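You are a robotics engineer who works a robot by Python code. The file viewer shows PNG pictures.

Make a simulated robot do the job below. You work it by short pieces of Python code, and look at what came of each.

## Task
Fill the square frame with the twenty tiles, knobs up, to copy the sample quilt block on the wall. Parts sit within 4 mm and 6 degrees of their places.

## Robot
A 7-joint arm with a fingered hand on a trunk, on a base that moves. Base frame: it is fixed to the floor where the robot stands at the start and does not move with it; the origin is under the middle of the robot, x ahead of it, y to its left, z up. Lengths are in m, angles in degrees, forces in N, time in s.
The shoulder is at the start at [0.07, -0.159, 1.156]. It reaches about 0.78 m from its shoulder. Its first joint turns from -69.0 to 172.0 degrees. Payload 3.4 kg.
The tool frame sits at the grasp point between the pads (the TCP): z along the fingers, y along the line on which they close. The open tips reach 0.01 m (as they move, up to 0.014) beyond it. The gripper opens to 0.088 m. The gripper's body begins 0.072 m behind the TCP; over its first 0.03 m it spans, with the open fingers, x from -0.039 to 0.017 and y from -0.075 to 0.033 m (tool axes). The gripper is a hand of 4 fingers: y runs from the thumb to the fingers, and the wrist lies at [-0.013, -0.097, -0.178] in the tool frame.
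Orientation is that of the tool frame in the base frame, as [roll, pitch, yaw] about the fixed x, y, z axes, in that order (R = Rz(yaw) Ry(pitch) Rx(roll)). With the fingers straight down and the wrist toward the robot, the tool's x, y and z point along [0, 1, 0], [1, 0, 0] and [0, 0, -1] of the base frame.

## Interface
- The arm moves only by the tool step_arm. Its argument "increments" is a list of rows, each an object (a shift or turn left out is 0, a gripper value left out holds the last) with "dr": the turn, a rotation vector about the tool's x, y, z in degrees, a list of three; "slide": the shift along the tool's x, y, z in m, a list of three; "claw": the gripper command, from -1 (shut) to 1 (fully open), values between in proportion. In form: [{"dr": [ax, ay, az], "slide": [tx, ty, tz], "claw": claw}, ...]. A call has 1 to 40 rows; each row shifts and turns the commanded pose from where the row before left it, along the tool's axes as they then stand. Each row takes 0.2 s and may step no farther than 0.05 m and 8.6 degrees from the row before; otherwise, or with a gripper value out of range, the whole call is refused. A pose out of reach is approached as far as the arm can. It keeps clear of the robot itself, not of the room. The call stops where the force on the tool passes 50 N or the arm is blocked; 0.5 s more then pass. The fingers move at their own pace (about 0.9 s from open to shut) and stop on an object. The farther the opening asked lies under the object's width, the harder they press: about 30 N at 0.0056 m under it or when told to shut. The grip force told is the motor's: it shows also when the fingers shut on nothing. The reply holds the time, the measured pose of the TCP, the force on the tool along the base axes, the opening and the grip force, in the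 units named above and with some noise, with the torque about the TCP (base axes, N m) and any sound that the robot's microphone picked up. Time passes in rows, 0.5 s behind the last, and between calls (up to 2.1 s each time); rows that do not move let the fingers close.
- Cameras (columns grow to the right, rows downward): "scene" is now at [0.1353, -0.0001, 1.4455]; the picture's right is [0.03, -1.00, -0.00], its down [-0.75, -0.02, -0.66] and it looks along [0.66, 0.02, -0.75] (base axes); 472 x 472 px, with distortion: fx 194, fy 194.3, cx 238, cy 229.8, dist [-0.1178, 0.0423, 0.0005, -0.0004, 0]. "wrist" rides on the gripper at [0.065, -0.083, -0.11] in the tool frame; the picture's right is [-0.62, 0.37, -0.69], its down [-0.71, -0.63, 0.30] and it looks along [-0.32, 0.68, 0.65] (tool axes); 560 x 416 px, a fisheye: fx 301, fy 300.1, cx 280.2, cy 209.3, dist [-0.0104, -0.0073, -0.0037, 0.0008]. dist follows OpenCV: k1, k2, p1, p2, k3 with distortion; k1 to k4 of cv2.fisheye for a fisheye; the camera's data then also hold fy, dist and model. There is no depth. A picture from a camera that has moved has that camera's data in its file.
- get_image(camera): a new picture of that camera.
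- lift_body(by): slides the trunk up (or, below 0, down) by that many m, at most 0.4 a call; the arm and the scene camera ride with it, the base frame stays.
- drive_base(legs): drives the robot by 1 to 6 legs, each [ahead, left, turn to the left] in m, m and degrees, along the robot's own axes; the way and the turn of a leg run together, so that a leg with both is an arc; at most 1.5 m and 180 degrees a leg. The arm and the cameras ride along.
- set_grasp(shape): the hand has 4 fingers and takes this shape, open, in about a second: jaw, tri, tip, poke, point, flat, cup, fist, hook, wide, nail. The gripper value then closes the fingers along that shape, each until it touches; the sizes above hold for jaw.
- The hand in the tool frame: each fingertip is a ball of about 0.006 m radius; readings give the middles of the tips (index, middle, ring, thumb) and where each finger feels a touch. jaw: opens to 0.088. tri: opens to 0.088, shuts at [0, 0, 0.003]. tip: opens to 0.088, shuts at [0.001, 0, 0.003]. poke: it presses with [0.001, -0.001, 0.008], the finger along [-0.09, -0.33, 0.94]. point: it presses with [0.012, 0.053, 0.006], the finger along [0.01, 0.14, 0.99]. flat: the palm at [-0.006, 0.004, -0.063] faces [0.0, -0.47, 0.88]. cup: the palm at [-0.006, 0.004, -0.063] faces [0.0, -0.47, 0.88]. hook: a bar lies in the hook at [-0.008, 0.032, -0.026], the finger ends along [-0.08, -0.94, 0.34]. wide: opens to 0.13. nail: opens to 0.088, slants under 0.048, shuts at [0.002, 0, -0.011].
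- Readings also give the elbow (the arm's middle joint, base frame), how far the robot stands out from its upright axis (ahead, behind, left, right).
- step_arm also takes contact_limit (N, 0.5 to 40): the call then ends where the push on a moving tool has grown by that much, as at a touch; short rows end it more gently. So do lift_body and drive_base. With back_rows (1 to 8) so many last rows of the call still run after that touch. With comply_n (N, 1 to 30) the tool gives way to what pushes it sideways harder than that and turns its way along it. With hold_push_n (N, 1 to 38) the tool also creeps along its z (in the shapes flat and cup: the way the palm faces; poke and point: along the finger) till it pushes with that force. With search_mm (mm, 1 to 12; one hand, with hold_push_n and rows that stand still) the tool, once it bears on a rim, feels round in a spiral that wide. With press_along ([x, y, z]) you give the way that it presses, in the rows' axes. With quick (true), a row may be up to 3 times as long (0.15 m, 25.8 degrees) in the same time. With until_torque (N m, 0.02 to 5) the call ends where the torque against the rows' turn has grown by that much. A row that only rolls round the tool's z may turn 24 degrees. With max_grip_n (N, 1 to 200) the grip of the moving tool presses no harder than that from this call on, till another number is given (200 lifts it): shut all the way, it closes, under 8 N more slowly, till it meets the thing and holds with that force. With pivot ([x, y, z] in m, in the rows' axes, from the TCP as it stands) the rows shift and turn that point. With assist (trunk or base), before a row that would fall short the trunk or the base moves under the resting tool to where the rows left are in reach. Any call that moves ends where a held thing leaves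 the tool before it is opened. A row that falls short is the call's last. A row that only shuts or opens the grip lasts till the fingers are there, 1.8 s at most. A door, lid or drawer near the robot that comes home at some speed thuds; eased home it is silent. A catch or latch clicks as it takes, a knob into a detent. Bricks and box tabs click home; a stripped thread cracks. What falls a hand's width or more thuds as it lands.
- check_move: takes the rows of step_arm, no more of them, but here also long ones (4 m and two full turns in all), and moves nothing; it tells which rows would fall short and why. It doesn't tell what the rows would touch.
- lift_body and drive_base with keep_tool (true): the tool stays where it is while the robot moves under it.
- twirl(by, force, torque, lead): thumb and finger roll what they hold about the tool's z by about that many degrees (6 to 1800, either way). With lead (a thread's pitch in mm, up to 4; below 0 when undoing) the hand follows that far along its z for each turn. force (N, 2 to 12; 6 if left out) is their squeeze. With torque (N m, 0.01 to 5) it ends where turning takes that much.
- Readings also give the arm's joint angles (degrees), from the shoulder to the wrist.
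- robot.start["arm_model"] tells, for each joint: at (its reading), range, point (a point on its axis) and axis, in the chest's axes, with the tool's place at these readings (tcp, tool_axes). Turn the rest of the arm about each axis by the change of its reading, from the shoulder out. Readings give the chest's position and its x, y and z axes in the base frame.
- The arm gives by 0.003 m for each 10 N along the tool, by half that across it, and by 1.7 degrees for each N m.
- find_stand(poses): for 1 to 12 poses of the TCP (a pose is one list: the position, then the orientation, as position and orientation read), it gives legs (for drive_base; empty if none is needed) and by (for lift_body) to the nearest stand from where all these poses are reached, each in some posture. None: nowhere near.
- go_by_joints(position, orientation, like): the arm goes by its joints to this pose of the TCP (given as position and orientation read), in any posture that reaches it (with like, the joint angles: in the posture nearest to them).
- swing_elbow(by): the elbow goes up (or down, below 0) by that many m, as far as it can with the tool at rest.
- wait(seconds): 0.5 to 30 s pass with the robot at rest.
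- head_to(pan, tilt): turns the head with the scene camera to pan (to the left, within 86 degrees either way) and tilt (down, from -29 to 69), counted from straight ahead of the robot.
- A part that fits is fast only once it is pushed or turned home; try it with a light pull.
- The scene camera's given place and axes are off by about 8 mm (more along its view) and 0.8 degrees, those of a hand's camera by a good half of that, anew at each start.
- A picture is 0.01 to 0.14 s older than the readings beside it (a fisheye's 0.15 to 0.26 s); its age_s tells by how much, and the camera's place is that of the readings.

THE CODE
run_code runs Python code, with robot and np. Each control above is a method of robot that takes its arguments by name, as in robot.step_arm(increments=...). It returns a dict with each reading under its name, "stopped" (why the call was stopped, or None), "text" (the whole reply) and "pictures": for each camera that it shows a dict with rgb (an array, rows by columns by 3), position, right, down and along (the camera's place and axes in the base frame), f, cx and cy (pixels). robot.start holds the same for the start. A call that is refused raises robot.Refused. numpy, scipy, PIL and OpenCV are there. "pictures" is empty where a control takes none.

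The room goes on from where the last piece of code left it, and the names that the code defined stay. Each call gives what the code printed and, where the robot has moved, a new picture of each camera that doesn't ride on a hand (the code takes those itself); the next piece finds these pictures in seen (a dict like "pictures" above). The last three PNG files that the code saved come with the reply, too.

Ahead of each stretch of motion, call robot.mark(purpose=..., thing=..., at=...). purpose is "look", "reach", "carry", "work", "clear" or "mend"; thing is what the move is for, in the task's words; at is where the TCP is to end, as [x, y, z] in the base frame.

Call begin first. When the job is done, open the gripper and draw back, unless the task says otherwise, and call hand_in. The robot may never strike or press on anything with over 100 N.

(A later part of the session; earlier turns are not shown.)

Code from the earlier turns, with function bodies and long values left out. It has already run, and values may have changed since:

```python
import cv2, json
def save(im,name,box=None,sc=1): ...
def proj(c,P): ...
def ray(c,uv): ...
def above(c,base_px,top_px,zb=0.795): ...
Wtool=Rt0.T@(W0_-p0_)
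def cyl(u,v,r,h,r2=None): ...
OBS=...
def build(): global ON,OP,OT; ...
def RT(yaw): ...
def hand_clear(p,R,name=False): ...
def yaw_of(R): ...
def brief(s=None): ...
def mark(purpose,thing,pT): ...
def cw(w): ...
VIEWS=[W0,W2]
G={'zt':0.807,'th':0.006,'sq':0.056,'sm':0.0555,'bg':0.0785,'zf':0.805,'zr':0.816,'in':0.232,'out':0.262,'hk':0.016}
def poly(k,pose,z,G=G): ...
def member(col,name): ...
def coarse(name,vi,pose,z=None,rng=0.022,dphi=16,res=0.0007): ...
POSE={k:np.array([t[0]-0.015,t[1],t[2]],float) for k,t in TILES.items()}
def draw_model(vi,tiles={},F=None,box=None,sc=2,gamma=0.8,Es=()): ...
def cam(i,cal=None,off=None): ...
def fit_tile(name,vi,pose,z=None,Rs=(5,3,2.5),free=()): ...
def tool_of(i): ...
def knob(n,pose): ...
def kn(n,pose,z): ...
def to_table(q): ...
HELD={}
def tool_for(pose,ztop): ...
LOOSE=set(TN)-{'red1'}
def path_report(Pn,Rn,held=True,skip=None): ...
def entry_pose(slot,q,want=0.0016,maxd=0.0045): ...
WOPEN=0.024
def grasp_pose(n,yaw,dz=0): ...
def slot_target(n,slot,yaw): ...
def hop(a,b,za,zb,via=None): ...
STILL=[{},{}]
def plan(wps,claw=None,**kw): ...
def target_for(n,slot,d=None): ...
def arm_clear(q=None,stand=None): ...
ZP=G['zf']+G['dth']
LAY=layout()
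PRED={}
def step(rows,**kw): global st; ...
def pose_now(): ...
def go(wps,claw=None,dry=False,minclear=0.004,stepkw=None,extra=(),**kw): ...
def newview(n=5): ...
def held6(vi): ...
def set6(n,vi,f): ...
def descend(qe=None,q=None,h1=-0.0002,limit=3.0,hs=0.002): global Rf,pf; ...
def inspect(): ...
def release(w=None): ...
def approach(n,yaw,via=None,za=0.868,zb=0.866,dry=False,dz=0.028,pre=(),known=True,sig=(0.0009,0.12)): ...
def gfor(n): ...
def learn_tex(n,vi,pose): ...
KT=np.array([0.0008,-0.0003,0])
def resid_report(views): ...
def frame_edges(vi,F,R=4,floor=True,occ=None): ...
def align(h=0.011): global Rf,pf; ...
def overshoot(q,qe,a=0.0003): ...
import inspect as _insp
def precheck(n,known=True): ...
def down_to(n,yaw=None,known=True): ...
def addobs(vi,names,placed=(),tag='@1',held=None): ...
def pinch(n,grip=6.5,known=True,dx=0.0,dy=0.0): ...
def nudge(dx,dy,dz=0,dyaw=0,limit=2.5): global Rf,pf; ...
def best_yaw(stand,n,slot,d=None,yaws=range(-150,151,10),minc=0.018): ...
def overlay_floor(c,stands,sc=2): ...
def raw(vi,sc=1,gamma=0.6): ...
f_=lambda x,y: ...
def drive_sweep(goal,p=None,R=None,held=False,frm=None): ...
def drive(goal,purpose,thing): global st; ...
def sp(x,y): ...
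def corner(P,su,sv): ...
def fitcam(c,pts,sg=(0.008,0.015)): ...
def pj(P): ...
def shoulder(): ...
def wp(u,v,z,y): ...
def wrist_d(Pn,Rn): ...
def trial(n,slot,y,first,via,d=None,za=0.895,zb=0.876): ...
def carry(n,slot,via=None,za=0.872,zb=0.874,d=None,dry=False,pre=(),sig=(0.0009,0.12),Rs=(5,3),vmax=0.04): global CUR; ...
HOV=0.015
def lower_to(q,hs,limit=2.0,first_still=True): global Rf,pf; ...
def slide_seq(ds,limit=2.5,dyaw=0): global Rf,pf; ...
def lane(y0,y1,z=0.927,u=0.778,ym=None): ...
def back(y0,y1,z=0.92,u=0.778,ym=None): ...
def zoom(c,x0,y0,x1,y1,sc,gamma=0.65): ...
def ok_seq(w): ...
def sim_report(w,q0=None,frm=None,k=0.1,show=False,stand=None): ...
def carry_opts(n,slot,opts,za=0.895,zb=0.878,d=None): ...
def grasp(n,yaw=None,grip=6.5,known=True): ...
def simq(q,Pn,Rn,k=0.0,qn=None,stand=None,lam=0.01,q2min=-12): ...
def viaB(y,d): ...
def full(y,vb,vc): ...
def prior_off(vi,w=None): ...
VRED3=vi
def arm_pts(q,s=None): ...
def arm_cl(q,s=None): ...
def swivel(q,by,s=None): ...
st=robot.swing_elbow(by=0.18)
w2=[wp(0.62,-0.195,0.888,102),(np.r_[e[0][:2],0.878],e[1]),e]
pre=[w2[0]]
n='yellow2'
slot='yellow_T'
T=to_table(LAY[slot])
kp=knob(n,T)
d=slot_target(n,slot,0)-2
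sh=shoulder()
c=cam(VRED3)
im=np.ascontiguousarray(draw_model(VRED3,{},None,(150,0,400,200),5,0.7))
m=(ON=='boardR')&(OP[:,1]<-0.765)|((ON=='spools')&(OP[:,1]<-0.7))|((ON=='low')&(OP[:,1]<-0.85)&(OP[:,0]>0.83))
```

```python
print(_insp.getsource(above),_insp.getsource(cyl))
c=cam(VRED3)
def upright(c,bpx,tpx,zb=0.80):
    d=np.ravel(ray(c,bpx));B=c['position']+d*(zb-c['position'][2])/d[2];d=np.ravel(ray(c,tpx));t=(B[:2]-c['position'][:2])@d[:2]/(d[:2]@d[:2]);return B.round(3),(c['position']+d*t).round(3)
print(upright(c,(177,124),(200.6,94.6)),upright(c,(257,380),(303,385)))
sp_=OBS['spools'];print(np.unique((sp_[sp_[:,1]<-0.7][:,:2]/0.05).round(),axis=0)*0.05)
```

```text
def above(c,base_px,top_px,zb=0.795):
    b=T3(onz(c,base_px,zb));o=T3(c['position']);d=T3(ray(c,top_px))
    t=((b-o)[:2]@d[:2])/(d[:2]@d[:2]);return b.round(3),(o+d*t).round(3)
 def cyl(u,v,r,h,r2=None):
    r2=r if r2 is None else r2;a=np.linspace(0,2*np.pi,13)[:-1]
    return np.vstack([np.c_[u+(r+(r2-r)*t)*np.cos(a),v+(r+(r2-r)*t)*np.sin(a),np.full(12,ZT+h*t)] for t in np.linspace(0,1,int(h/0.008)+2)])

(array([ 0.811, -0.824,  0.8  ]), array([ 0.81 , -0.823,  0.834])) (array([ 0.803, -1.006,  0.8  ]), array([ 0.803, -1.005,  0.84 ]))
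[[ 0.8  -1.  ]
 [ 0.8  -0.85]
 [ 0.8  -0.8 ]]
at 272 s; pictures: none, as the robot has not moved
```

```python
OBS['spools']=np.vstack([sp_[sp_[:,1]>=-0.7],cyl(0.811,-0.824,0.019,0.048),cyl(0.803,-1.005,0.019,0.048)]);build()
y0=yaw_of(pose_now()[1])
def viaY(y,d): return [(0.85,-0.85,0.905,y),(0.785,-0.77,0.925,y+d*0.35),(0.79,-0.47,0.925,y+d*0.75),(0.745,-0.31,0.91,y+d*0.9)]
for y in (10,20,30,38):
  g=grasp_pose(n,y)
  for nm,(ya,yb) in (('hi',(95,70)),('lin',(72,48))):
    vb=[(0.635,-0.195,0.88,y0-(y0-ya)*0.3),(0.745,-0.31,0.905,y0-(y0-ya)*0.65),(0.785,-0.48,0.92,ya),(0.785,-0.76,0.92,yb),(0.84,-0.845,0.905,y+(yb-y)*0.3)]
    first=hop(pose_now(),grasp_pose(n,y,0.028),0.872,0.875,vb)+[g];q1,r=sim_report(first,k=0.03);print(y,nm,q1.round(),r,ok_seq(first))
    w2=hop(g,(np.r_[kp,0.835],RT(y+d)),0.885,0.878,viaY(y,d));q2,r=sim_report(w2,q1,g,k=0.03);print('     ',q2.round(),r,ok_seq(first+w2))
```

```text
10 hi [108. 127.  59.  68. -77. -36. -27.] rows 31 minq2 38 armclear 0.039 elbowz 1.03 hand 0.028 wrist 0.286 ok
      [  41.   39.  115.  119.   23.   77. -124.] rows 27 minq2 38 armclear 0.005 elbowz 0.98 hand 0.028 wrist 0.267 ok
10 lin [ 79. 117.  57.  68. -31. -22. -48.] rows 30 minq2 38 armclear 0.046 elbowz 1.04 hand 0.028 wrist 0.286 ok
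      [  41.   39.  115.  119.   23.   77. -124.] rows 27 minq2 38 armclear 0.005 elbowz 0.98 hand 0.028 wrist 0.267 ok
20 hi [113. 126.  59.  61. -70. -44. -46.] rows 31 minq2 38 armclear 0.040 elbowz 1.03 hand 0.025 wrist 0.286 ok
      [  40.   41.  117.  118.   29.   70. -135.] rows 27 minq2 40 armclear 0.008 elbowz 0.98 hand 0.027 wrist 0.280 ok
20 lin [ 89. 118.  54.  61. -31. -32. -61.] rows 29 minq2 38 armclear 0.046 elbowz 1.04 hand 0.027 wrist 0.286 ok
      [  40.   41.  117.  118.   29.   70. -135.] rows 27 minq2 40 armclear 0.008 elbowz 0.98 hand 0.027 wrist 0.280 ok
30 hi [119. 124.  58.  53. -66. -53. -61.] rows 30 minq2 38 armclear 0.040 elbowz 1.03 hand 0.018 wrist 0.286 ok
      [  40.   43.  119.  117. -144.  -65.   32.] rows 27 minq2 42 armclear 0.011 elbowz 0.99 hand 0.024 wrist 0.295 ok
30 lin [ 96. 116.  51.  53. -30. -43. -73.] rows 29 minq2 38 armclear 0.047 elbowz 1.04 hand 0.020 wrist 0.286 ok
      [  39.   42.  120.  117. -144.  -65.   32.] rows 27 minq2 41 armclear 0.009 elbowz 0.99 hand 0.024 wrist 0.295 ok
38 hi [125. 121.  57.  45. -65. -60. -72.] rows 29 minq2 38 armclear 0.040 elbowz 1.03 hand 0.013 wrist 0.286 ok
      [  66.   48.   89.  115. -134.  -49.   37.] rows 27 minq2 48 armclear 0.071 elbowz 1.07 hand 0.020 wrist 0.308 ok
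38 lin [103. 113.  46.  45. -28. -51. -83.] rows 29 minq2 38 armclear 0.047 elbowz 1.04 hand 0.015 wrist 0.286 ok
      [  42.   44.  117.  115. -137.  -60.   23.] rows 27 minq2 43 armclear 0.018 elbowz 1.00 hand 0.020 wrist 0.308 ok
at 272 s; pictures: scene
```

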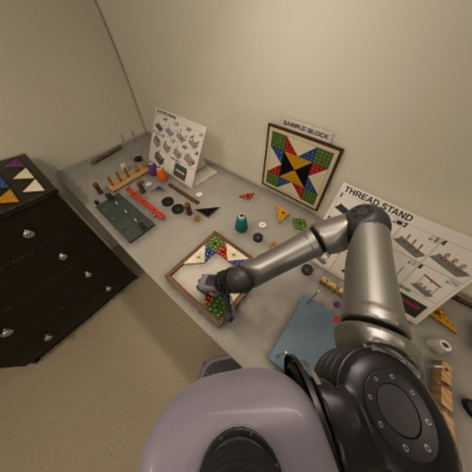

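```python
for by in (0.05,0.08,0.1,0.15):
  S_=swivel(st['joint angles'],by);qs=S_[-1];print('swing',by,qs.round(),arm_pts(qs)[3].round(2))
  for y in (15,28):
    g=grasp_pose(n,y)
    for nm,(ya,yb) in (('hi',(95,70)),('lin',(72,48)),('lo',(55,35))):
        vb=[(0.635,-0.19,0.88,y0-(y0-ya)*0.3),(0.755,-0.31,0.905,y0-(y0-ya)*0.65),(0.80,-0.48,0.92,ya),(0.79,-0.76,0.92,yb),(0.84,-0.84,0.905,y+(yb-y)*0.3)]
        first=hop(pose_now(),grasp_pose(n,y,0.028),0.872,0.875,vb)+[g];q1,r=sim_report(first,qs,k=0.03)
        w2=hop(g,(np.r_[kp,0.835],RT(y+d)),0.885,0.878,viaY(y,d));q2,r2=sim_report(w2,q1,g,k=0.03);print('  ',y,nm,q1.round().astype(int),r[8:45],'|',q2.round().astype(int),r2[8:45])
```

```text
swing 0.05 [ 106.   27.   41.  128. -162.  -29.   86.] [ 0.72 -0.41  1.21]
   15 hi [145  74 -73  64 -97  45  67] minq2 29 armclear 0.082 elbowz 1.19 h | [127 -11  13 118   4  29  -7] minq2 -11 armclear 0.085 elbowz 1.20 
   15 lin [147  74 -74  64 -98  44  68] minq2 29 armclear 0.082 elbowz 1.19 h | [127 -11  13 118   4  29  -7] minq2 -11 armclear 0.085 elbowz 1.20 
   15 lo [146  74 -74  64 -98  44  67] minq2 29 armclear 0.082 elbowz 1.19 h | [127 -11  13 118   4  29  -7] minq2 -11 armclear 0.085 elbowz 1.20 
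   28 hi [ 147   79  -74   55 -108   53   66] minq2 29 armclear 0.089 elbowz 1.18 h | [127 -11   9 117 -20  28   3] minq2 -11 armclear 0.092 elbowz 1.18 
   28 lin [ 148   79  -75   55 -109   53   66] minq2 29 armclear 0.089 elbowz 1.18 h | [127 -11   9 117 -20  28   3] minq2 -11 armclear 0.092 elbowz 1.18 
   28 lo [ 147   79  -74   55 -108   53   66] minq2 29 armclear 0.089 elbowz 1.18 h | [127 -11   9 117 -20  28   3] minq2 -11 armclear 0.092 elbowz 1.18 
swing 0.08 [ 108.   25.   39.  128. -165.  -28.   91.] [ 0.71 -0.4   1.22]
   15 hi [145  74 -73  64 -98  45  67] minq2 27 armclear 0.082 elbowz 1.19 h | [127 -11  13 118   4  29  -7] minq2 -11 armclear 0.085 elbowz 1.20 
   15 lin [147  74 -74  64 -98  44  68] minq2 27 armclear 0.082 elbowz 1.19 h | [127 -11  13 118   4  29  -7] minq2 -11 armclear 0.085 elbowz 1.20 
   15 lo [146  74 -74  64 -98  44  67] minq2 27 armclear 0.082 elbowz 1.19 h | [127 -11  13 118   4  29  -7] minq2 -11 armclear 0.085 elbowz 1.20 
   28 hi [ 147   79  -74   55 -108   53   66] minq2 27 armclear 0.089 elbowz 1.18 h | [127 -11   9 117 -20  28   3] minq2 -11 armclear 0.092 elbowz 1.18 
   28 lin [ 148   79  -75   55 -109   53   66] minq2 27 armclear 0.089 elbowz 1.18 h | [127 -11   9 117 -20  28   3] minq2 -11 armclear 0.092 elbowz 1.18 
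   28 lo [ 147   79  -74   55 -108   53   66] minq2 27 armclear 0.089 elbowz 1.18 h | [127 -11   9 117 -20  28   3] minq2 -11 armclear 0.092 elbowz 1.18 
swing 0.1 [ 108.   25.   39.  128. -165.  -28.   91.] [ 0.71 -0.4   1.22]
   15 hi [145  74 -73  64 -98  45  67] minq2 27 armclear 0.082 elbowz 1.19 h | [127 -11  13 118   4  29  -7] minq2 -11 armclear 0.085 elbowz 1.20 
   15 lin [147  74 -74  64 -98  44  68] minq2 27 armclear 0.082 elbowz 1.19 h | [127 -11  13 118   4  29  -7] minq2 -11 armclear 0.085 elbowz 1.20 
   15 lo [146  74 -74  64 -98  44  67] minq2 27 armclear 0.082 elbowz 1.19 h | [127 -11  13 118   4  29  -7] minq2 -11 armclear 0.085 elbowz 1.20 
   28 hi [ 147   79  -74   55 -108   53   66] minq2 27 armclear 0.089 elbowz 1.18 h | [127 -11   9 117 -20  28   3] minq2 -11 armclear 0.092 elbowz 1.18 
   28 lin [ 148   79  -75   55 -109   53   66] minq2 27 armclear 0.089 elbowz 1.18 h | [127 -11   9 117 -20  28   3] minq2 -11 armclear 0.092 elbowz 1.18 
   28 lo [ 147   79  -74   55 -108   53   66] minq2 27 armclear 0.089 elbowz 1.18 h | [127 -11   9 117 -20  28   3] minq2 -11 armclear 0.092 elbowz 1.18 
swing 0.15 [ 108.   25.   39.  128. -165.  -28.   91.] [ 0.71 -0.4   1.22]
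   15 hi [145  74 -73  64 -98  45  67] minq2 27 armclear 0.082 elbowz 1.19 h | [127 -11  13 118   4  29  -7] minq2 -11 armclear 0.085 elbowz 1.20 
   15 lin [147  74 -74  64 -98  44  68] minq2 27 armclear 0.082 elbowz 1.19 h | [127 -11  13 118   4  29  -7] minq2 -11 armclear 0.085 elbowz 1.20 
   15 lo [146  74 -74  64 -98  44  67] minq2 27 armclear 0.082 elbowz 1.19 h | [127 -11  13 118   4  29  -7] minq2 -11 armclear 0.085 elbowz 1.20 
   28 hi [ 147   79  -74   55 -108   53   66] minq2 27 armclear 0.089 elbowz 1.18 h | [127 -11   9 117 -20  28   3] minq2 -11 armclear 0.092 elbowz 1.18 
   28 lin [ 148   79  -75   55 -109   53   66] minq2 27 armclear 0.089 elbowz 1.18 h | [127 -11   9 117 -20  28   3] minq2 -11 armclear 0.092 elbowz 1.18 
   28 lo [ 147   79  -74   55 -108   53   66] minq2 27 armclear 0.089 elbowz 1.18 h | [127 -11   9 117 -20  28   3] minq2 -11 armclear 0.092 elbowz 1.18
at 272 s; pictures: none, as the robot has not moved
```

```python
y=25;g=grasp_pose(n,y)
for (v1,y1,z1,yy,ya) in ((-0.19,80,0.88,62,55),(-0.16,70,0.88,55,52),(-0.14,60,0.88,50,50),(-0.14,40,0.88,40,50),(-0.17,80,0.93,65,60),(-0.12,90,0.88,75,65)):
    vb=[(0.62,v1,z1,y1),(0.76,-0.29,max(z1,0.905),yy),(0.81,-0.48,0.93,ya),(0.795,-0.76,0.92,(ya+y)/2),(0.845,-0.835,0.905,y+2)]
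    first=hop(pose_now(),grasp_pose(n,y,0.028),0.872,0.875,vb)+[g];print((v1,y1,z1,yy,ya),ok_seq(first))
    for k in (0,0.03,0.1): q1,r=sim_report(first,k=k);print('    ',k,q1.round().astype(int),r)
```

```text
(-0.19, 80, 0.88, 62, 55) ok
     0 [ 97 119  53  57 -38 -39 -64] rows 30 minq2 38 armclear 0.071 elbowz 1.06 hand 0.022 wrist 0.283
     0.03 [ 95 118  53  57 -34 -38 -66] rows 30 minq2 38 armclear 0.088 elbowz 1.09 hand 0.022 wrist 0.283
     0.1 [ 90 116  52  57 -27 -37 -69] rows 30 minq2 39 armclear 0.088 elbowz 1.12 hand 0.022 wrist 0.283
(-0.16, 70, 0.88, 55, 52) ok
     0 [ 97 118  53  57 -37 -39 -64] rows 31 minq2 38 armclear 0.088 elbowz 1.08 hand 0.021 wrist 0.284
     0.03 [ 95 118  53  57 -34 -38 -66] rows 31 minq2 38 armclear 0.088 elbowz 1.11 hand 0.021 wrist 0.284
     0.1 [ 91 116  52  57 -27 -37 -69] rows 31 minq2 39 armclear 0.088 elbowz 1.12 hand 0.021 wrist 0.284
(-0.14, 60, 0.88, 50, 50) ok
     0 [ 96 118  53  57 -35 -38 -65] rows 33 minq2 38 armclear 0.088 elbowz 1.09 hand 0.022 wrist 0.280
     0.03 [ 94 117  53  57 -32 -38 -67] rows 33 minq2 38 armclear 0.088 elbowz 1.11 hand 0.022 wrist 0.280
     0.1 [ 90 116  52  57 -26 -37 -70] rows 33 minq2 39 armclear 0.088 elbowz 1.12 hand 0.022 wrist 0.280
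(-0.14, 40, 0.88, 40, 50) ok
     0 [ 96 118  53  57 -36 -38 -65] rows 35 minq2 34 armclear 0.088 elbowz 1.11 hand 0.021 wrist 0.274
     0.03 [ 94 117  53  57 -33 -38 -66] rows 35 minq2 35 armclear 0.088 elbowz 1.12 hand 0.021 wrist 0.274
     0.1 [ 90 116  52  57 -26 -37 -69] rows 35 minq2 36 armclear 0.088 elbowz 1.12 hand 0.021 wrist 0.274
(-0.17, 80, 0.93, 65, 60) ok
     0 [100 120  54  57 -43 -40 -62] rows 30 minq2 38 armclear 0.054 elbowz 1.05 hand 0.022 wrist 0.283
     0.03 [ 97 119  53  57 -38 -39 -64] rows 30 minq2 38 armclear 0.084 elbowz 1.08 hand 0.022 wrist 0.283
     0.1 [ 92 117  52  57 -30 -37 -68] rows 30 minq2 39 armclear 0.088 elbowz 1.10 hand 0.022 wrist 0.283
(-0.12, 90, 0.88, 75, 65) ok
     0 [103 121  54  57 -47 -41 -60] rows 30 minq2 37 armclear 0.033 elbowz 1.03 hand 0.021 wrist 0.287
     0.03 [100 119  54  57 -42 -40 -62] rows 30 minq2 38 armclear 0.071 elbowz 1.06 hand 0.021 wrist 0.287
     0.1 [ 94 117  53  57 -33 -38 -66] rows 30 minq2 39 armclear 0.088 elbowz 1.10 hand 0.021 wrist 0.287
at 272 s; pictures: scene
```

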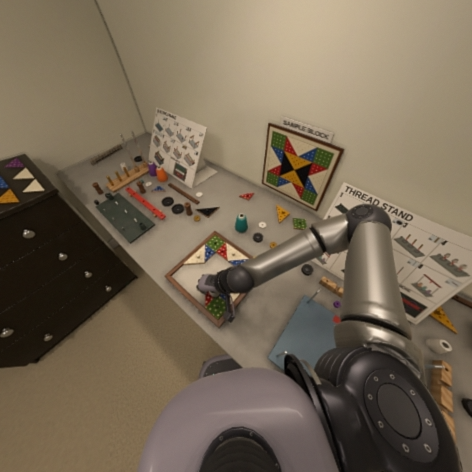

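```python
y=22;vb=[(0.62,-0.16,0.88,70),(0.76,-0.29,0.905,55),(0.81,-0.48,0.93,52),(0.79,-0.75,0.92,38),(0.83,-0.845,0.905,y+2)]
w=hop(pose_now(),grasp_pose(n,y,0.028),0.872,0.872,vb);rows,Pn,Rn=plan(w,wmax=8.3)
print([(float(a),str(b)[:6]) for a,b,_ in (hand_clear(p,R,True) for p,R in zip(Pn,Rn))]);approach(n,y,via=vb,za=0.872,zb=0.872,dry=True);print(sim_report(w,k=0.0))
```

```text
[(0.137, 'rodsR'), (0.139, 'rodsR'), (0.15, 'rodsR'), (0.163, 'rodsR'), (0.17, 'teal'), (0.14, 'teal'), (0.112, 'teal'), (0.095, 'teal'), (0.096, 'teal'), (0.096, 'low'), (0.102, 'low'), (0.102, 'low'), (0.081, 'boardR'), (0.066, 'boardR'), (0.059, 'boardR'), (0.053, 'boardR'), (0.048, 'boardR'), (0.048, 'boardR'), (0.049, 'boardR'), (0.051, 'boardR'), (0.052, 'boardR'), (0.053, 'boardR'), (0.055, 'boardR'), (0.052, 'boardR'), (0.04, 'boardR'), (0.041, 'boardR'), (0.03, 'boardR'), (0.026, 'boardR'), (0.027, 'boardR'), (0.027, 'boardR'), (0.028, 'boardR')]
([17, 13, 22, 32, 37, 33, 34, 45, 42, 45, 57, 71, 87, 91, 85, 79, 73, 67, 66, 67, 68, 70, 71, 73, 73, 65, 53, 45, 42, 54, 64, 68], np.float64(12.4))
rows 31 clear (np.float64(0.026), np.str_('boardR'), 4) short None
(array([ 81.963 , 118.9775,  61.5307,  63.3024, -31.4852, -34.9903, -60.799 ]), 'rows 31 minq2 38 armclear 0.088 elbowz 1.08 hand 0.026 wrist 0.285')
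at 272 s; pictures: scene
```

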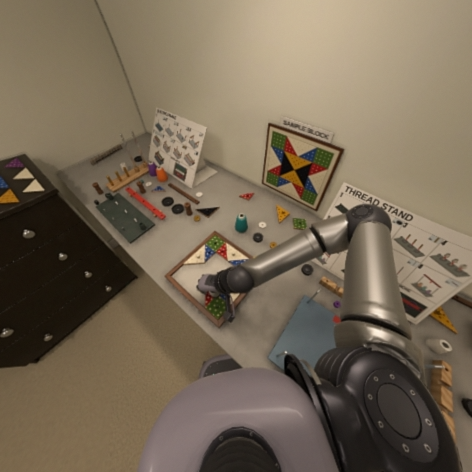

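```python
vb[-1]=(0.825,-0.858,0.90,y+2)
f=approach(n,y,via=vb,za=0.872,zb=0.868,known=False);print(tool_of(len(VIEWS)-1)[0])
```

```text
t 278.4 p [ 0.9213 -0.8195  0.8502] yaw 22.20 z [ 0.004 -0.004 -1.   ] F [0.1, 0.2, -0.6] w 0.0253 g 0.1 q [75.8, 118.3, 63.1, 64.7, -24.5, -33.1, -64.3]  
    {'mean force': [0.66, -0.46, -0.21], "joints allow a turn about the tool's z of": [90.0, -30.0]}
('elbow', array([ 0.59 , -0.782,  1.171]), 'fore 0.097 boardR', 'upper 0.175')
Traceback (most recent call last):
  File "code191", line 2, in <module>
    f=approach(n,y,via=vb,za=0.872,zb=0.868,known=False);print(tool_of(len(VIEWS)-1)[0])
  File "code71", line 19, in approach
    print(arm_clear());f=sight(n,known=known,sig=sig);print('flowers',learn_tex(n,len(VIEWS)-1,f['pose']));return f
                         ~~~~~^^^^^^^^^^^^^^^^^^^^^^^
  File "code66", line 75, in sight
    p,sc=coarse(n,vi,POSE[n],rng=rng);f=fit_tile(n,vi,p,Rs=(4,3,2.5));fs=fit_tile(n,vi,f['pose'],Rs=(3,),free=('s',))
                                                                                       ~^^^^^^^^
TypeError: 'NoneType' object is not subscriptable
at 278 s; pictures: scene
```

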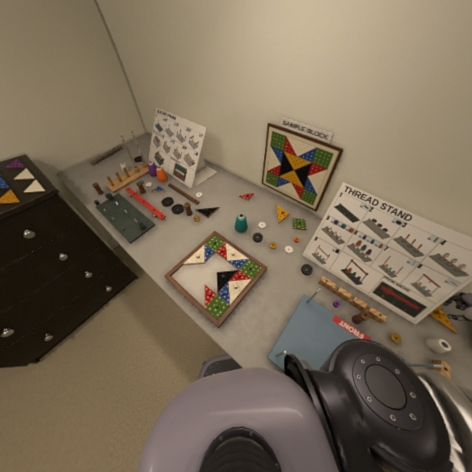

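```python
vi=len(VIEWS)-1;print(tool_of(vi)[0])
save(draw_model(vi,{'a':poly('bg',POSE[n],G['zt'],gfor(n)),**kn(n,POSE[n],G['zt'])},None,None,2,0.7),'a.png')
```

```text
[ 0.9212 -0.8198  0.8496]
at 278 s; pictures: a.png
```

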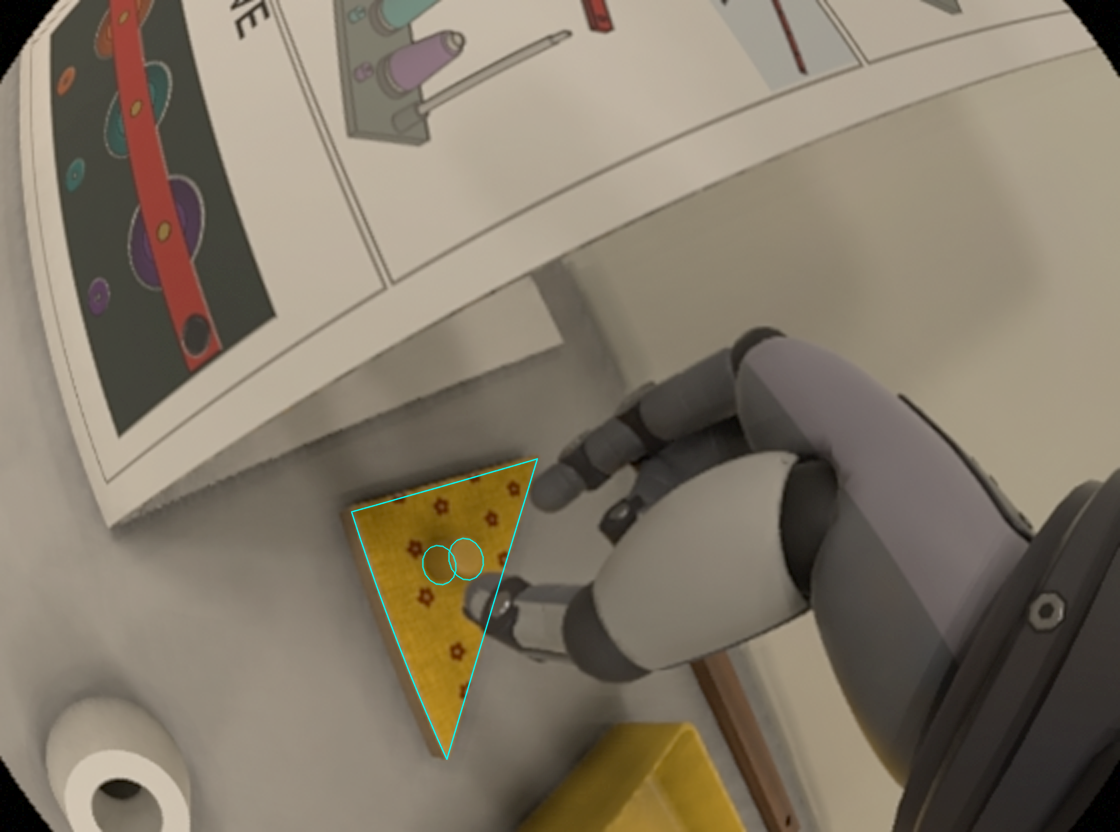

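```python
exec(_insp.getsource(member).replace('(s>190)','(s>90)').replace('b/s<0.16','b/s<0.14'),globals())
f=fit_tile(n,vi,POSE[n],Rs=(4,3,2.5));fs_=fit_tile(n,vi,f['pose'],Rs=(3,),free=('s',));print(f['pose'],f['inl'],f['n'],f['sides'],fs_['size']/G['bg'])
POSE[n]=f['pose'];print('flowers',learn_tex(n,vi,POSE[n]))
assert f['inl']>=20 and f['sides']==3
ok=grasp(n,known=False);print(ok,arm_clear())
```

```text
[  0.9232  -0.8241 124.5812] 34 34 3 1.0040240559862108
flowers (5, 5)
t 280.6 p [ 0.9207 -0.8179  0.8204] yaw 22.20 z [-0.002  0.005 -1.   ] F [-0.8, -0.5, 0.1] w 0.0253 g 0.2 q [83.3, 116.0, 54.7, 61.1, -22.0, -32.5, -67.9]  
    {'mean force': [0.05, 0.04, -0.13], "joints allow a turn about the tool's z of": [40.0, -30.0]}
pre-pinch knob in tool [-1.6 -0.8  0.8] by the earlier fit [-1.6 -0.9  2.2] dz 1.4 tilt [-0. -0.] sd [0.2 0.  0. ] edges 33/33 flowers 1 rms 0.06
t 282.5 p [ 0.9213 -0.8177  0.8204] yaw 22.20 z [-0.002  0.005 -1.   ] F [0.2, 0.8, 0.5] w 0.0 g 4.1 q [83.3, 115.9, 54.6, 61.0, -22.0, -32.5, -67.8] STOP stopped in row 1: the held thing left the tool; the commanded pose is now the measured one
    {'mean force': [-0.08, 0.11, -0.09], "joints allow a turn about the tool's z of": [40.0, -20.0], 'stopped in row 1': 'the held thing left the tool; the commanded pose is now the measured one'}
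NOT HELD
False ('elbow', array([ 0.598, -0.779,  1.152]), 'fore 0.087 boardR', 'upper 0.172')
at 283 s; pictures: scene, b.png
```

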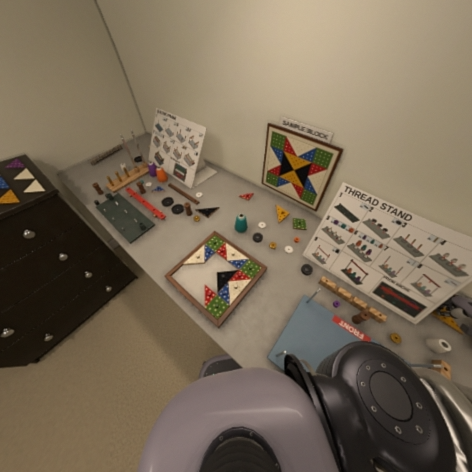

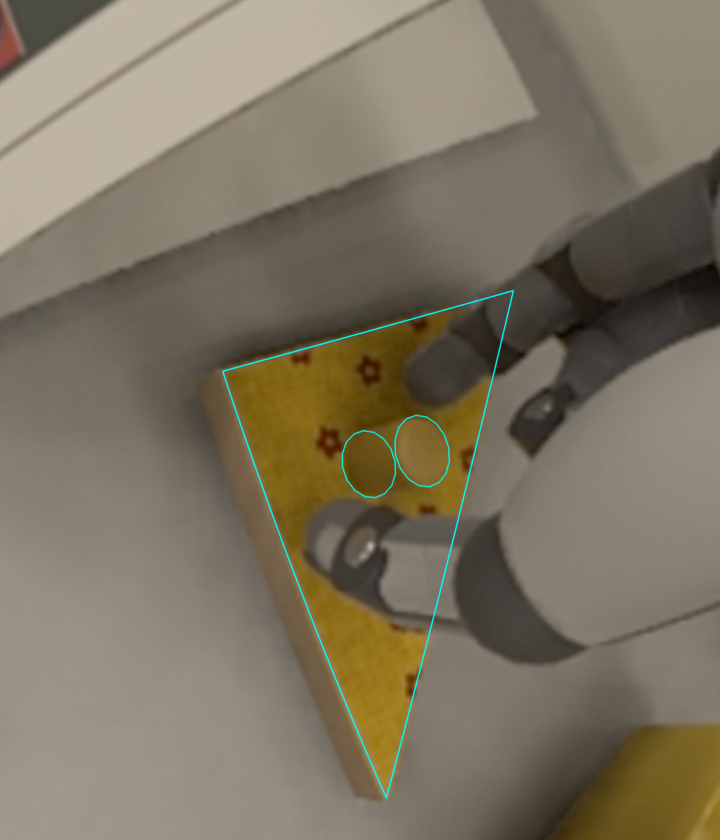

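```python
vi=newview();old=POSE[n].copy()
p,sc=coarse(n,vi,old,rng=0.04,dphi=30);f=fit_tile(n,vi,p,Rs=(4,3,2.5));print(p,sc,f and (f['pose'],f['inl'],f['n'],f['sides']))
pt,Rt=tool_of(vi)
if f: print('knob in tool',(Rt.T@(np.r_[knob(n,f['pose']),G['zt']+0.01]-pt)*1000).round(1),'moved',((f['pose']-old)*[1000,1000,1]).round(1))
save(draw_model(vi,{'a':poly('bg',f['pose'] if f else old,G['zt'],gfor(n))},None,None,2,0.6),'a.png');print(st['fingertips'])
```

```text
[  0.9321  -0.8362 126.5812] 0.3207929 (array([  0.9312,  -0.8358, 127.2125]), 22, 23, 3)
knob in tool [-16.7   0.8   2.1] moved [  8.1 -11.7   2.6]
[[0.0006, 0.006, 0.0038], [-0.0076, -0.0031, -0.04], [-0.0203, -0.0057, -0.0459], [-0.0001, -0.005, 0.0028]]
at 283 s; pictures: a.png
```

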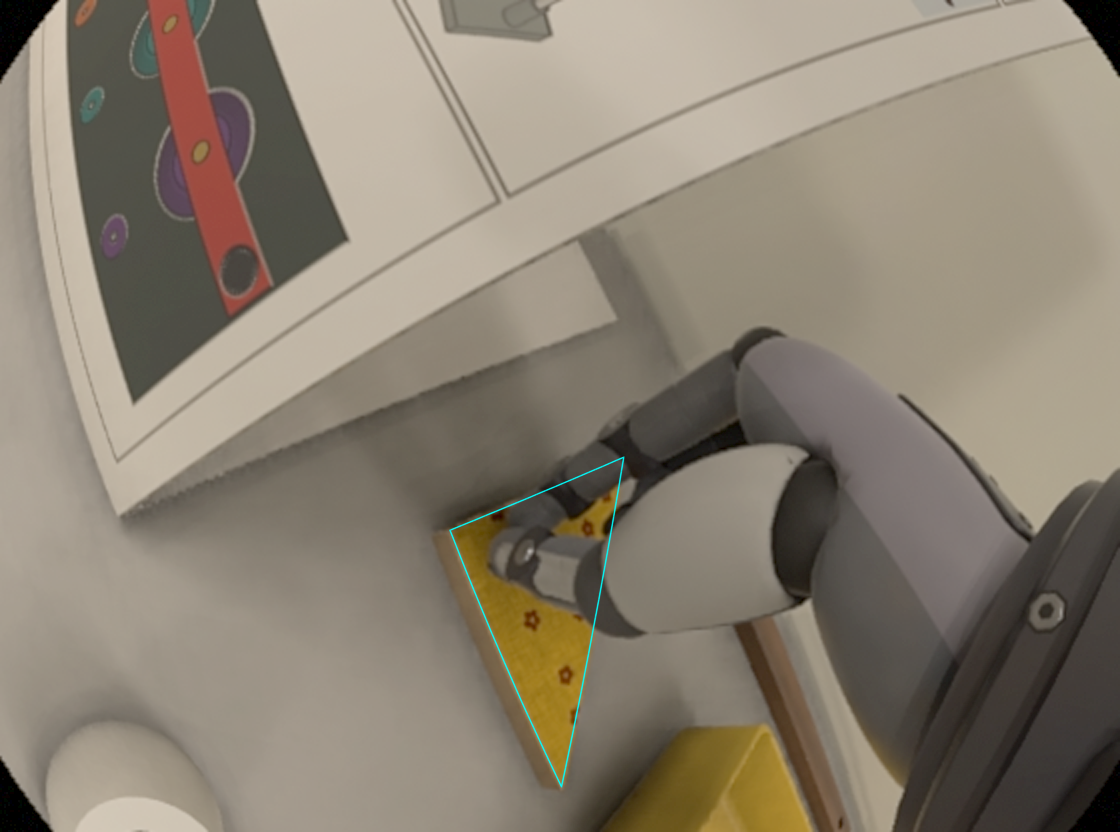

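```python
KT[:]=[-0.0005,-0.0008,0];POSE[n]=f['pose'].copy();LOOSE.add(n)
def grasp(n,yaw=None,grip=5.0,known=True):
    k,k0,f=down_to(n,yaw,known);return close_on(n,k,k0,grip,known)
def close_on(n,k,k0,grip=5.0,known=True):
    kx=0.65*k[0]+0.35*k0[0]-KT[0];kz=0.6*k[2]+0.4*k0[2]-0.0023
    if abs(k[0]-k0[0])>0.0014 or abs(kx)>0.003 or abs(k[1])>0.0035 or abs(kz)>0.0035: print('CHECK FIRST');return False
    if abs(kx)>0.0005 or kz>0.0009:
        step([{'slide':[float(kx),0,float(kz) if kz>0.0009 else 0.]}]+STILL);k,k0,f=precheck(n,known);kx=k[0]-KT[0]-(0.0005 if n.startswith('cream') else 0)
        if abs(kx)>0.0007: print('STILL OFF');return False
    pinch(n,grip,known);return bool(HELD) and st['gripper_force']>3
p0,R0_=pose_now();dv=R0_.T@(grasp_pose(n,yaw_of(R0_))[0]-p0);dv[2]=0;dv[0]-=0.0003;print(dv*1000);mark('mend','yellow tile',p0+R0_@dv)
step([{'claw':cw(WOPEN)}]+[{'slide':(dv*t).tolist()} for t in(0.2,0.35,0.3,0.15)]+STILL)
k,k0,f=precheck(n,known=False)
```

```text
[-16.498   1.625   0.   ]
t 284.7 p [ 0.9274 -0.8324  0.8202] yaw 22.20 z [-0.002  0.005 -1.   ] F [-0.1, 0.9, -0.3] w 0.0227 g 0.0 q [88.5, 113.4, 50.4, 53.1, -20.3, -36.9, -70.4]  
    {'mean force': [0.06, -0.14, 0.16], "joints allow a turn about the tool's z of": [30.0, -20.0]}
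pre-pinch knob in tool [-0.5 -1.5  1.5] by the earlier fit [-0.1 -0.7  2.1] dz 0.7 tilt [0. 0.] sd [0.2 0.  0. ] edges 34/34 flowers 1 rms 0.13
at 285 s; pictures: scene, b.png
```

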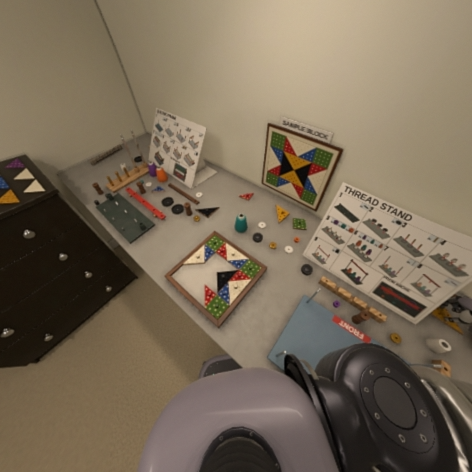

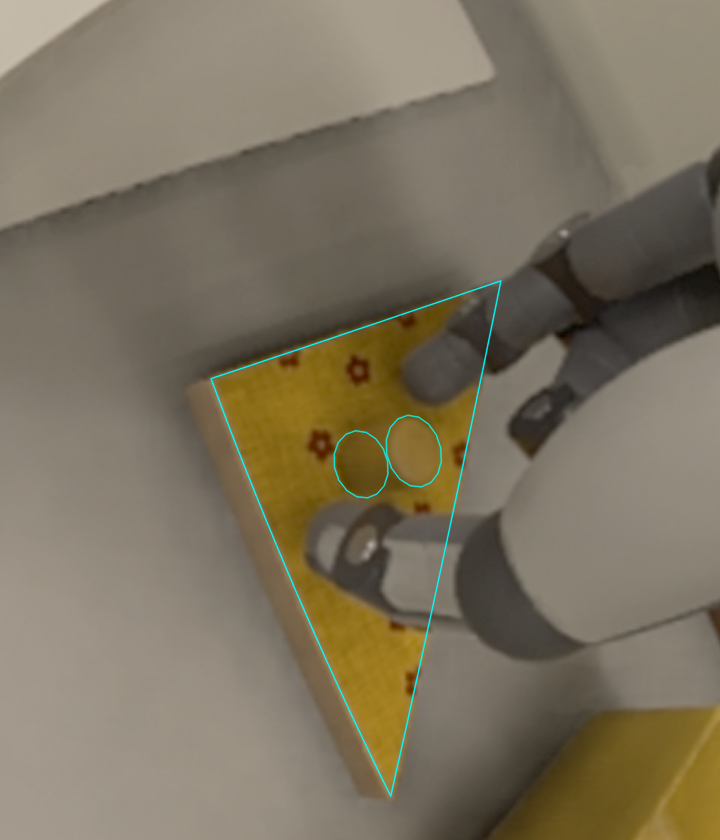

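```python
ok=close_on(n,k,k0,known=False);print(ok)
if ok:
    y=yaw_of(pose_now()[1]);q=target_for(n,slot);e=tool_for(to_table(entry_pose(slot,q)),ZP+HOV);d=yaw_of(e[1])-y;print(y,d)
    w1=[(np.r_[pose_now()[0][:2],0.882],pose_now()[1]),wp(0.83,-0.86,0.90,y),wp(0.785,-0.76,0.92,y+d*0.35),wp(0.792,-0.47,0.92,y+d*0.8),wp(0.745,-0.32,0.905,y+d*0.92)]
    w2=[(np.r_[e[0][:2],0.878],e[1]),e];w=w1+w2
    rows,Pn,Rn=plan(w,wmax=8.3);print(path_report(Pn,Rn,True));go(w,dry=True,wmax=8.3)
    for k_ in (0,0.1):
        Q=simq(st['joint angles'],Pn,Rn,k_)
        for i in range(len(Q)-11,len(Q),1): S_=swivel(Q[i],0.17);print(i,Pn[i].round(3),Q[i].round(),arm_pts(Q[i])[3].round(2),round(arm_cl(Q[i]),3),'up',S_[-1].round(),arm_pts(S_[-1])[3,2].round(2))
```

```text
t 286.0 p [ 0.9274 -0.8324  0.82  ] yaw 22.20 z [-0.002  0.005 -1.   ] F [0.6, 0.1, -0.5] w 0.006 g 4.7 q [88.4, 113.4, 50.4, 53.2, -20.3, -36.8, -70.4]  
    {'mean force': [-0.23, -0.02, 0.42], 'touch': [[0.0011, 0.0068, 0.0043], None, None, [-0.0007, -0.004, 0.0022]], "joints allow a turn about the tool's z of": [30.0, -20.0]}
tile moved [0.8 0.8 0.6] knob in tool [0.3 0.4 1.4] dz 0.2 tilt [-0.1  0.2] sd [0.3 0.3 0.3] edges 36/36 flowers 2 rms 0.14 tips [[-0.3, 9.8, 3.0], [0.7, -10.3, 2.8]]
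True
22.22914011067627 51.62783467947443
([32, 24, 11, 31, 38, 29, 37, 26, 42, 47, 49, 45, 38, 46, 54, 56, 61, 60, 56, 68, 66, 58, 39, 35, 30, 24, 17, 12], np.float64(11.1))
rows 27 clear (np.float64(0.04), np.str_('boardR'), 5) short None
16 [ 0.77  -0.401  0.913] [ -4. 131. 143. 132. -28.   3. -44.] [ 0.66 -0.65  1.33] 0.116 up [-20. 148. 145. 132. -78.  21.  17.] 1.36
17 [ 0.758 -0.363  0.909] [ -5. 127. 147. 133.  12.   6. -85.] [ 0.67 -0.65  1.31] 0.105 up [ -8. 130. 148. 133. -19.   6. -52.] 1.32
18 [ 0.745 -0.326  0.905] [   2.  116.  147.  134.   53.   16. -131.] [ 0.67 -0.68  1.27] 0.098 up [   1.  117.  148.  134.   50.   15. -128.] 1.27
19 [ 0.724 -0.293  0.901] [  19.   83.  147.  131.   57.   51. -148.] [ 0.7  -0.68  1.12] 0.098 up [ 150.   54.   -1.  131.   36.   20. -100.] 1.29
20 [ 0.699 -0.262  0.896] [  23.   71.  145.  132.   50.   61. -147.] [ 0.7  -0.65  1.07] 0.083 up [ 135.   62.   21.  132.   45.   32. -112.] 1.24
21 [ 0.675 -0.231  0.891] [  27.   61.  141.  130.   44.   69. -146.] [ 0.7  -0.62  1.03] 0.063 up [ 115.   62.   43.  130.   45.   41. -113.] 1.2
22 [ 0.651 -0.201  0.886] [  30.   51.  136.  128.   39.   74. -145.] [ 0.7  -0.58  1.  ] 0.041 up [ 101.   58.   58.  128.   44.   48. -112.] 1.17
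23 [ 0.626 -0.17   0.881] [  34.   43.  132.  125.   35.   77. -144.] [ 0.69 -0.54  0.98] 0.02 up [  93.   50.   67.  125.   43.   52. -110.] 1.16
24 [ 0.61  -0.149  0.872] [  35.   38.  129.  121.   31.   78. -143.] [ 0.68 -0.52  0.97] 0.007 up [  90.   45.   69.  121.   41.   54. -108.] 1.15
25 [ 0.609 -0.148  0.854] [  33.   38.  128.  120.   29.   75. -143.] [ 0.68 -0.52  0.97] 0.004 up [  89.   44.   67.  120.   38.   52. -106.] 1.14
26 [ 0.609 -0.148  0.849] [  33.   38.  128.  119.   29.   75. -143.] [ 0.67 -0.52  0.97] 0.003 up [  89.   43.   66.  119.   37.   52. -105.] 1.14
16 [ 0.77  -0.401  0.913] [ -4. 131. 143. 132. -31.   3. -40.] [ 0.66 -0.65  1.33] 0.116 up [-20. 148. 145. 132. -78.  21.  17.] 1.36
17 [ 0.758 -0.363  0.909] [ -5. 128. 147. 133.   9.   6. -82.] [ 0.67 -0.65  1.31] 0.105 up [ -8. 131. 148. 133. -23.   6. -48.] 1.32
18 [ 0.745 -0.326  0.905] [   1.  117.  147.  134.   50.   14. -128.] [ 0.67 -0.68  1.27] 0.098 up [  -0.  119.  148.  134.   47.   13. -124.] 1.28
19 [ 0.724 -0.293  0.901] [  19.   83.  147.  131.   57.   51. -148.] [ 0.7  -0.68  1.12] 0.098 up [ 150.   54.   -1.  131.   36.   20. -100.] 1.29
20 [ 0.699 -0.262  0.896] [  24.   72.  143.  132.   50.   61. -146.] [ 0.7  -0.65  1.07] 0.084 up [ 136.   61.   19.  132.   44.   31. -110.] 1.24
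21 [ 0.675 -0.231  0.891] [  30.   62.  137.  130.   45.   67. -144.] [ 0.71 -0.62  1.04] 0.067 up [ 118.   61.   39.  130.   44.   40. -111.] 1.21
22 [ 0.651 -0.201  0.886] [  35.   54.  132.  128.   40.   72. -142.] [ 0.71 -0.58  1.02] 0.049 up [ 106.   56.   53.  128.   43.   46. -109.] 1.19
23 [ 0.626 -0.17   0.881] [  39.   46.  126.  125.   36.   75. -140.] [ 0.7  -0.54  1.  ] 0.032 up [  99.   49.   60.  125.   43.   50. -107.] 1.17
24 [ 0.61  -0.149  0.872] [  42.   42.  121.  121.   34.   75. -138.] [ 0.7  -0.52  1.  ] 0.021 up [  97.   43.   61.  121.   42.   50. -104.] 1.17
25 [ 0.609 -0.148  0.854] [  42.   42.  118.  120.   32.   71. -136.] [ 0.7  -0.52  1.  ] 0.02 up [ 97.  40.  57. 120.  38.  48. -99.] 1.17
26 [ 0.609 -0.148  0.849] [  44.   43.  115.  119.   32.   70. -134.] [ 0.7  -0.52  1.01] 0.023 up [ 99.  38.  54. 119.  37.  46. -96.] 1.18
at 286 s; pictures: scene, b.png
```

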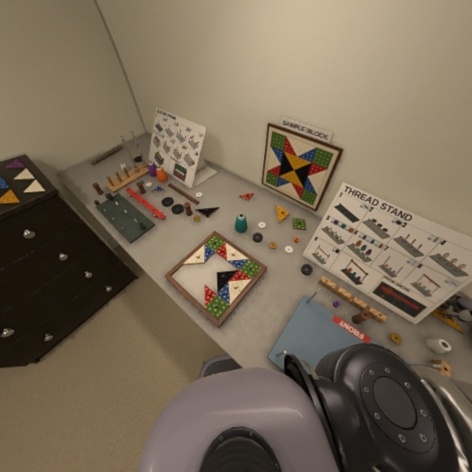

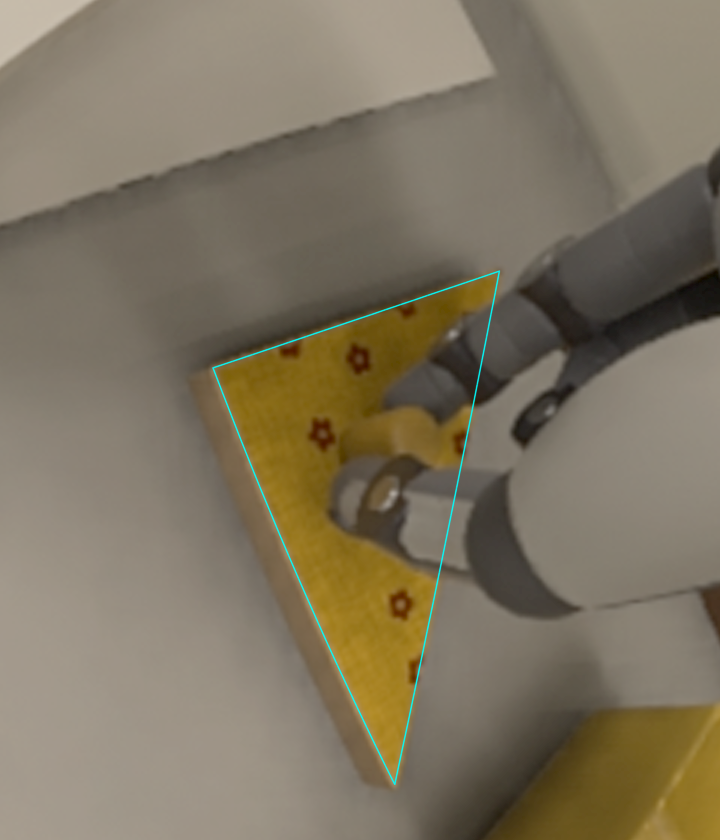

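```python
p0,R0_=pose_now();best=[]
for u_ in (0.78,0.80):
  for z_ in (0.905,0.92):
    for (ya,yb,yc) in ((40,63,72),(50,72,78),(58,80,82),(62,74,74)):
        w1=[(np.r_[p0[:2]+[-0.002,0.002],0.882],R0_),wp(0.83,-0.858,0.90,y+2),wp(u_-0.005,-0.76,z_,ya),wp(u_,-0.47,z_,yb),wp(u_-0.045,-0.33,z_-0.01,yc),wp(0.69,-0.25,0.895,yc)]
        rows,Pn,Rn=plan(w1,wmax=8.3);Q=simq(st['joint angles'],Pn,Rn,0.02);dq=np.abs(np.diff(Q,axis=0)).max(0)
        print(u_,z_,ya,yb,yc,len(rows),'maxdq',dq.round().astype(int),'end',Q[-1].round().astype(int),'cl %.3f'%min(arm_cl(q_) for q_ in Q),'tile',min(path_report(Pn,Rn,True)[0][3:]),'hand %.3f'%min(hand_clear(p,R) for p,R in zip(Pn,Rn)),(robot.check_move(increments=rows).get('would fall short') or '')[:50])
```

```text
0.78 0.905 40 63 72 23 maxdq [14 28 13 10 39 29 46] end [  27   68  140  131   49   63 -146] cl 0.079 tile 20 hand 0.037 
0.78 0.905 50 72 78 24 maxdq [16 25 15  8 43 28 46] end [  27   69  141  130   54   60 -154] cl 0.081 tile 20 hand 0.037 
0.78 0.905 58 80 82 24 maxdq [14 14 16  8 20 15 24] end [  28   70  140  128 -122  -58   20] cl 0.082 tile 21 hand 0.038 
0.78 0.905 62 74 74 25 maxdq [21 25 18  8 43 25 46] end [  27   68  141  131   50   62 -149] cl 0.079 tile 20 hand 0.037 
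0.78 0.92 40 63 72 23 maxdq [12 28 12 10 39 29 46] end [  28   68  140  131   49   63 -146] cl 0.080 tile 29 hand 0.037 
0.78 0.92 50 72 78 24 maxdq [16 26 14  8 38 29 39] end [  27   69  141  130 -126  -60   26] cl 0.081 tile 25 hand 0.037 row 19 (row 19: joint 3 at its end (1 is at the sh
0.78 0.92 58 80 82 24 maxdq [14 17 15  8 22 18 23] end [  28   69  140  128 -122  -58   20] cl 0.082 tile 25 hand 0.038 
0.78 0.92 62 74 74 25 maxdq [18 28 16  8 43 28 46] end [  27   68  140  131   50   62 -149] cl 0.080 tile 27 hand 0.037 
0.8 0.905 40 63 72 23 maxdq [19 35 13  9 42 39 46] end [  28   68  140  131   49   63 -146] cl 0.080 tile 18 hand 0.036 
0.8 0.905 50 72 78 24 maxdq [18 14 16  8 34 15 29] end [  28   69  140  130 -126  -60   26] cl 0.081 tile 15 hand 0.035 
0.8 0.905 58 80 82 25 maxdq [ 8  9 10  8 15  8 17] end [  35   72  132  128 -122  -55   22] cl 0.088 tile 20 hand 0.035 
0.8 0.905 62 74 74 25 maxdq [19 14 18  8 26 15 25] end [  28   68  140  131 -129  -62   31] cl 0.080 tile 20 hand 0.035 
0.8 0.92 40 63 72 23 maxdq [19 36 12  9 42 40 46] end [  28   68  139  131   49   63 -146] cl 0.080 tile 23 hand 0.037 
0.8 0.92 50 72 78 24 maxdq [16 14 15  8 35 14 31] end [  28   69  140  130 -126  -60   26] cl 0.081 tile 18 hand 0.037 
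0.8 0.92 58 80 82 25 maxdq [ 9 11 11  8 15  9 16] end [  31   71  136  128 -122  -57   21] cl 0.085 tile 22 hand 0.037 
0.8 0.92 62 74 74 25 maxdq [18 15 16  8 30 16 29] end [  28   68  140  131 -129  -62   31] cl 0.080 tile 22 hand 0.037
at 286 s; pictures: scene
```

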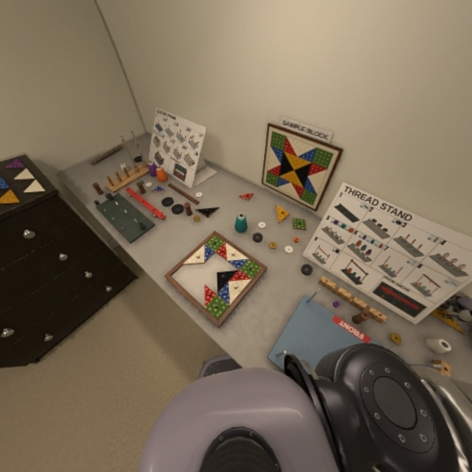

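```python
u_,z_,ya,yb,yc=0.796,0.92,59,83,84
w1=[(np.r_[p0[:2]+[-0.002,0.002],0.884],R0_),wp(0.83,-0.858,0.903,y+2),wp(u_-0.008,-0.76,z_,ya),wp(u_,-0.47,z_,yb),wp(u_-0.045,-0.33,z_-0.01,yc),wp(0.69,-0.25,0.895,yc)]
rows,Pn,Rn=plan(w1,wmax=8.3);Q=simq(st['joint angles'],Pn,Rn,0.02);rep=path_report(Pn,Rn,True);print(np.abs(np.diff(Q,axis=0)).max(0).round(),rep);assert min(rep[0][3:])>18
mark('carry','yellow tile',tool_for(to_table(q),ZP)[0]);go(w1,wmax=8.3,minclear=0.02);print(arm_clear())
assert not st['stopped']
keep=(PRED['p'].copy(),PRED['R'].copy())
st=robot.swing_elbow(by=0.18);PRED.update(t=st['t'],p=keep[0],R=keep[1]);brief();print(arm_clear())
print(sim_report(w2,k=0.0));go(w2,dry=True,wmax=8.3)
```

```text
[ 8. 10. 10.  8. 15.  8. 16.] ([32, 24, 12, 31, 41, 31, 37, 25, 28, 43, 51, 58, 60, 46, 38, 49, 60, 58, 61, 61, 61, 72, 69, 61, 48, 42], np.float64(12.1))
t 292.2 p [ 0.6906 -0.2497  0.8956] yaw 84.00 z [-0.002 -0.002 -1.   ] F [0.3, 0.3, 0.4] w 0.0059 g 5.6 q [44.6, 74.0, 121.8, 128.1, -119.1, -52.3, 21.1]  
    {'touch': [[-0.0003, 0.0064, 0.0029], None, None, [-0.0005, -0.0049, 0.0026]], "joints allow a turn about the tool's z of": [130.0, -200.0]}
('elbow', array([ 0.718, -0.64 ,  1.095]), 'fore 0.093 rodsR', 'upper 0.140')
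t 295.1 p [ 0.6909 -0.2499  0.8954] yaw 84.00 z [-0.002  0.    -1.   ] F [0.2, 0.2, -0.2] w 0.0045 g 5.4 q [137.9, 51.1, 14.2, 128.1, -134.4, -16.9, 64.6]  
    {'touch': [[-0.0001, 0.0078, 0.0045], None, None, [-0.0006, -0.0056, 0.0031]]}
('elbow', array([ 0.721, -0.561,  1.274]), 'fore 0.124 rodsR', 'upper 0.176')
(array([ 106.4811,   32.9078,   44.8036,  119.2342, -145.297 ,  -41.7605,   93.7299]), 'rows 7 minq2 33 armclear 0.127 elbowz 1.21 hand 0.103 wrist 0.302')
rows 7 clear (np.float64(0.103), np.str_('teal'), 9) short None
at 295 s; pictures: scene
```

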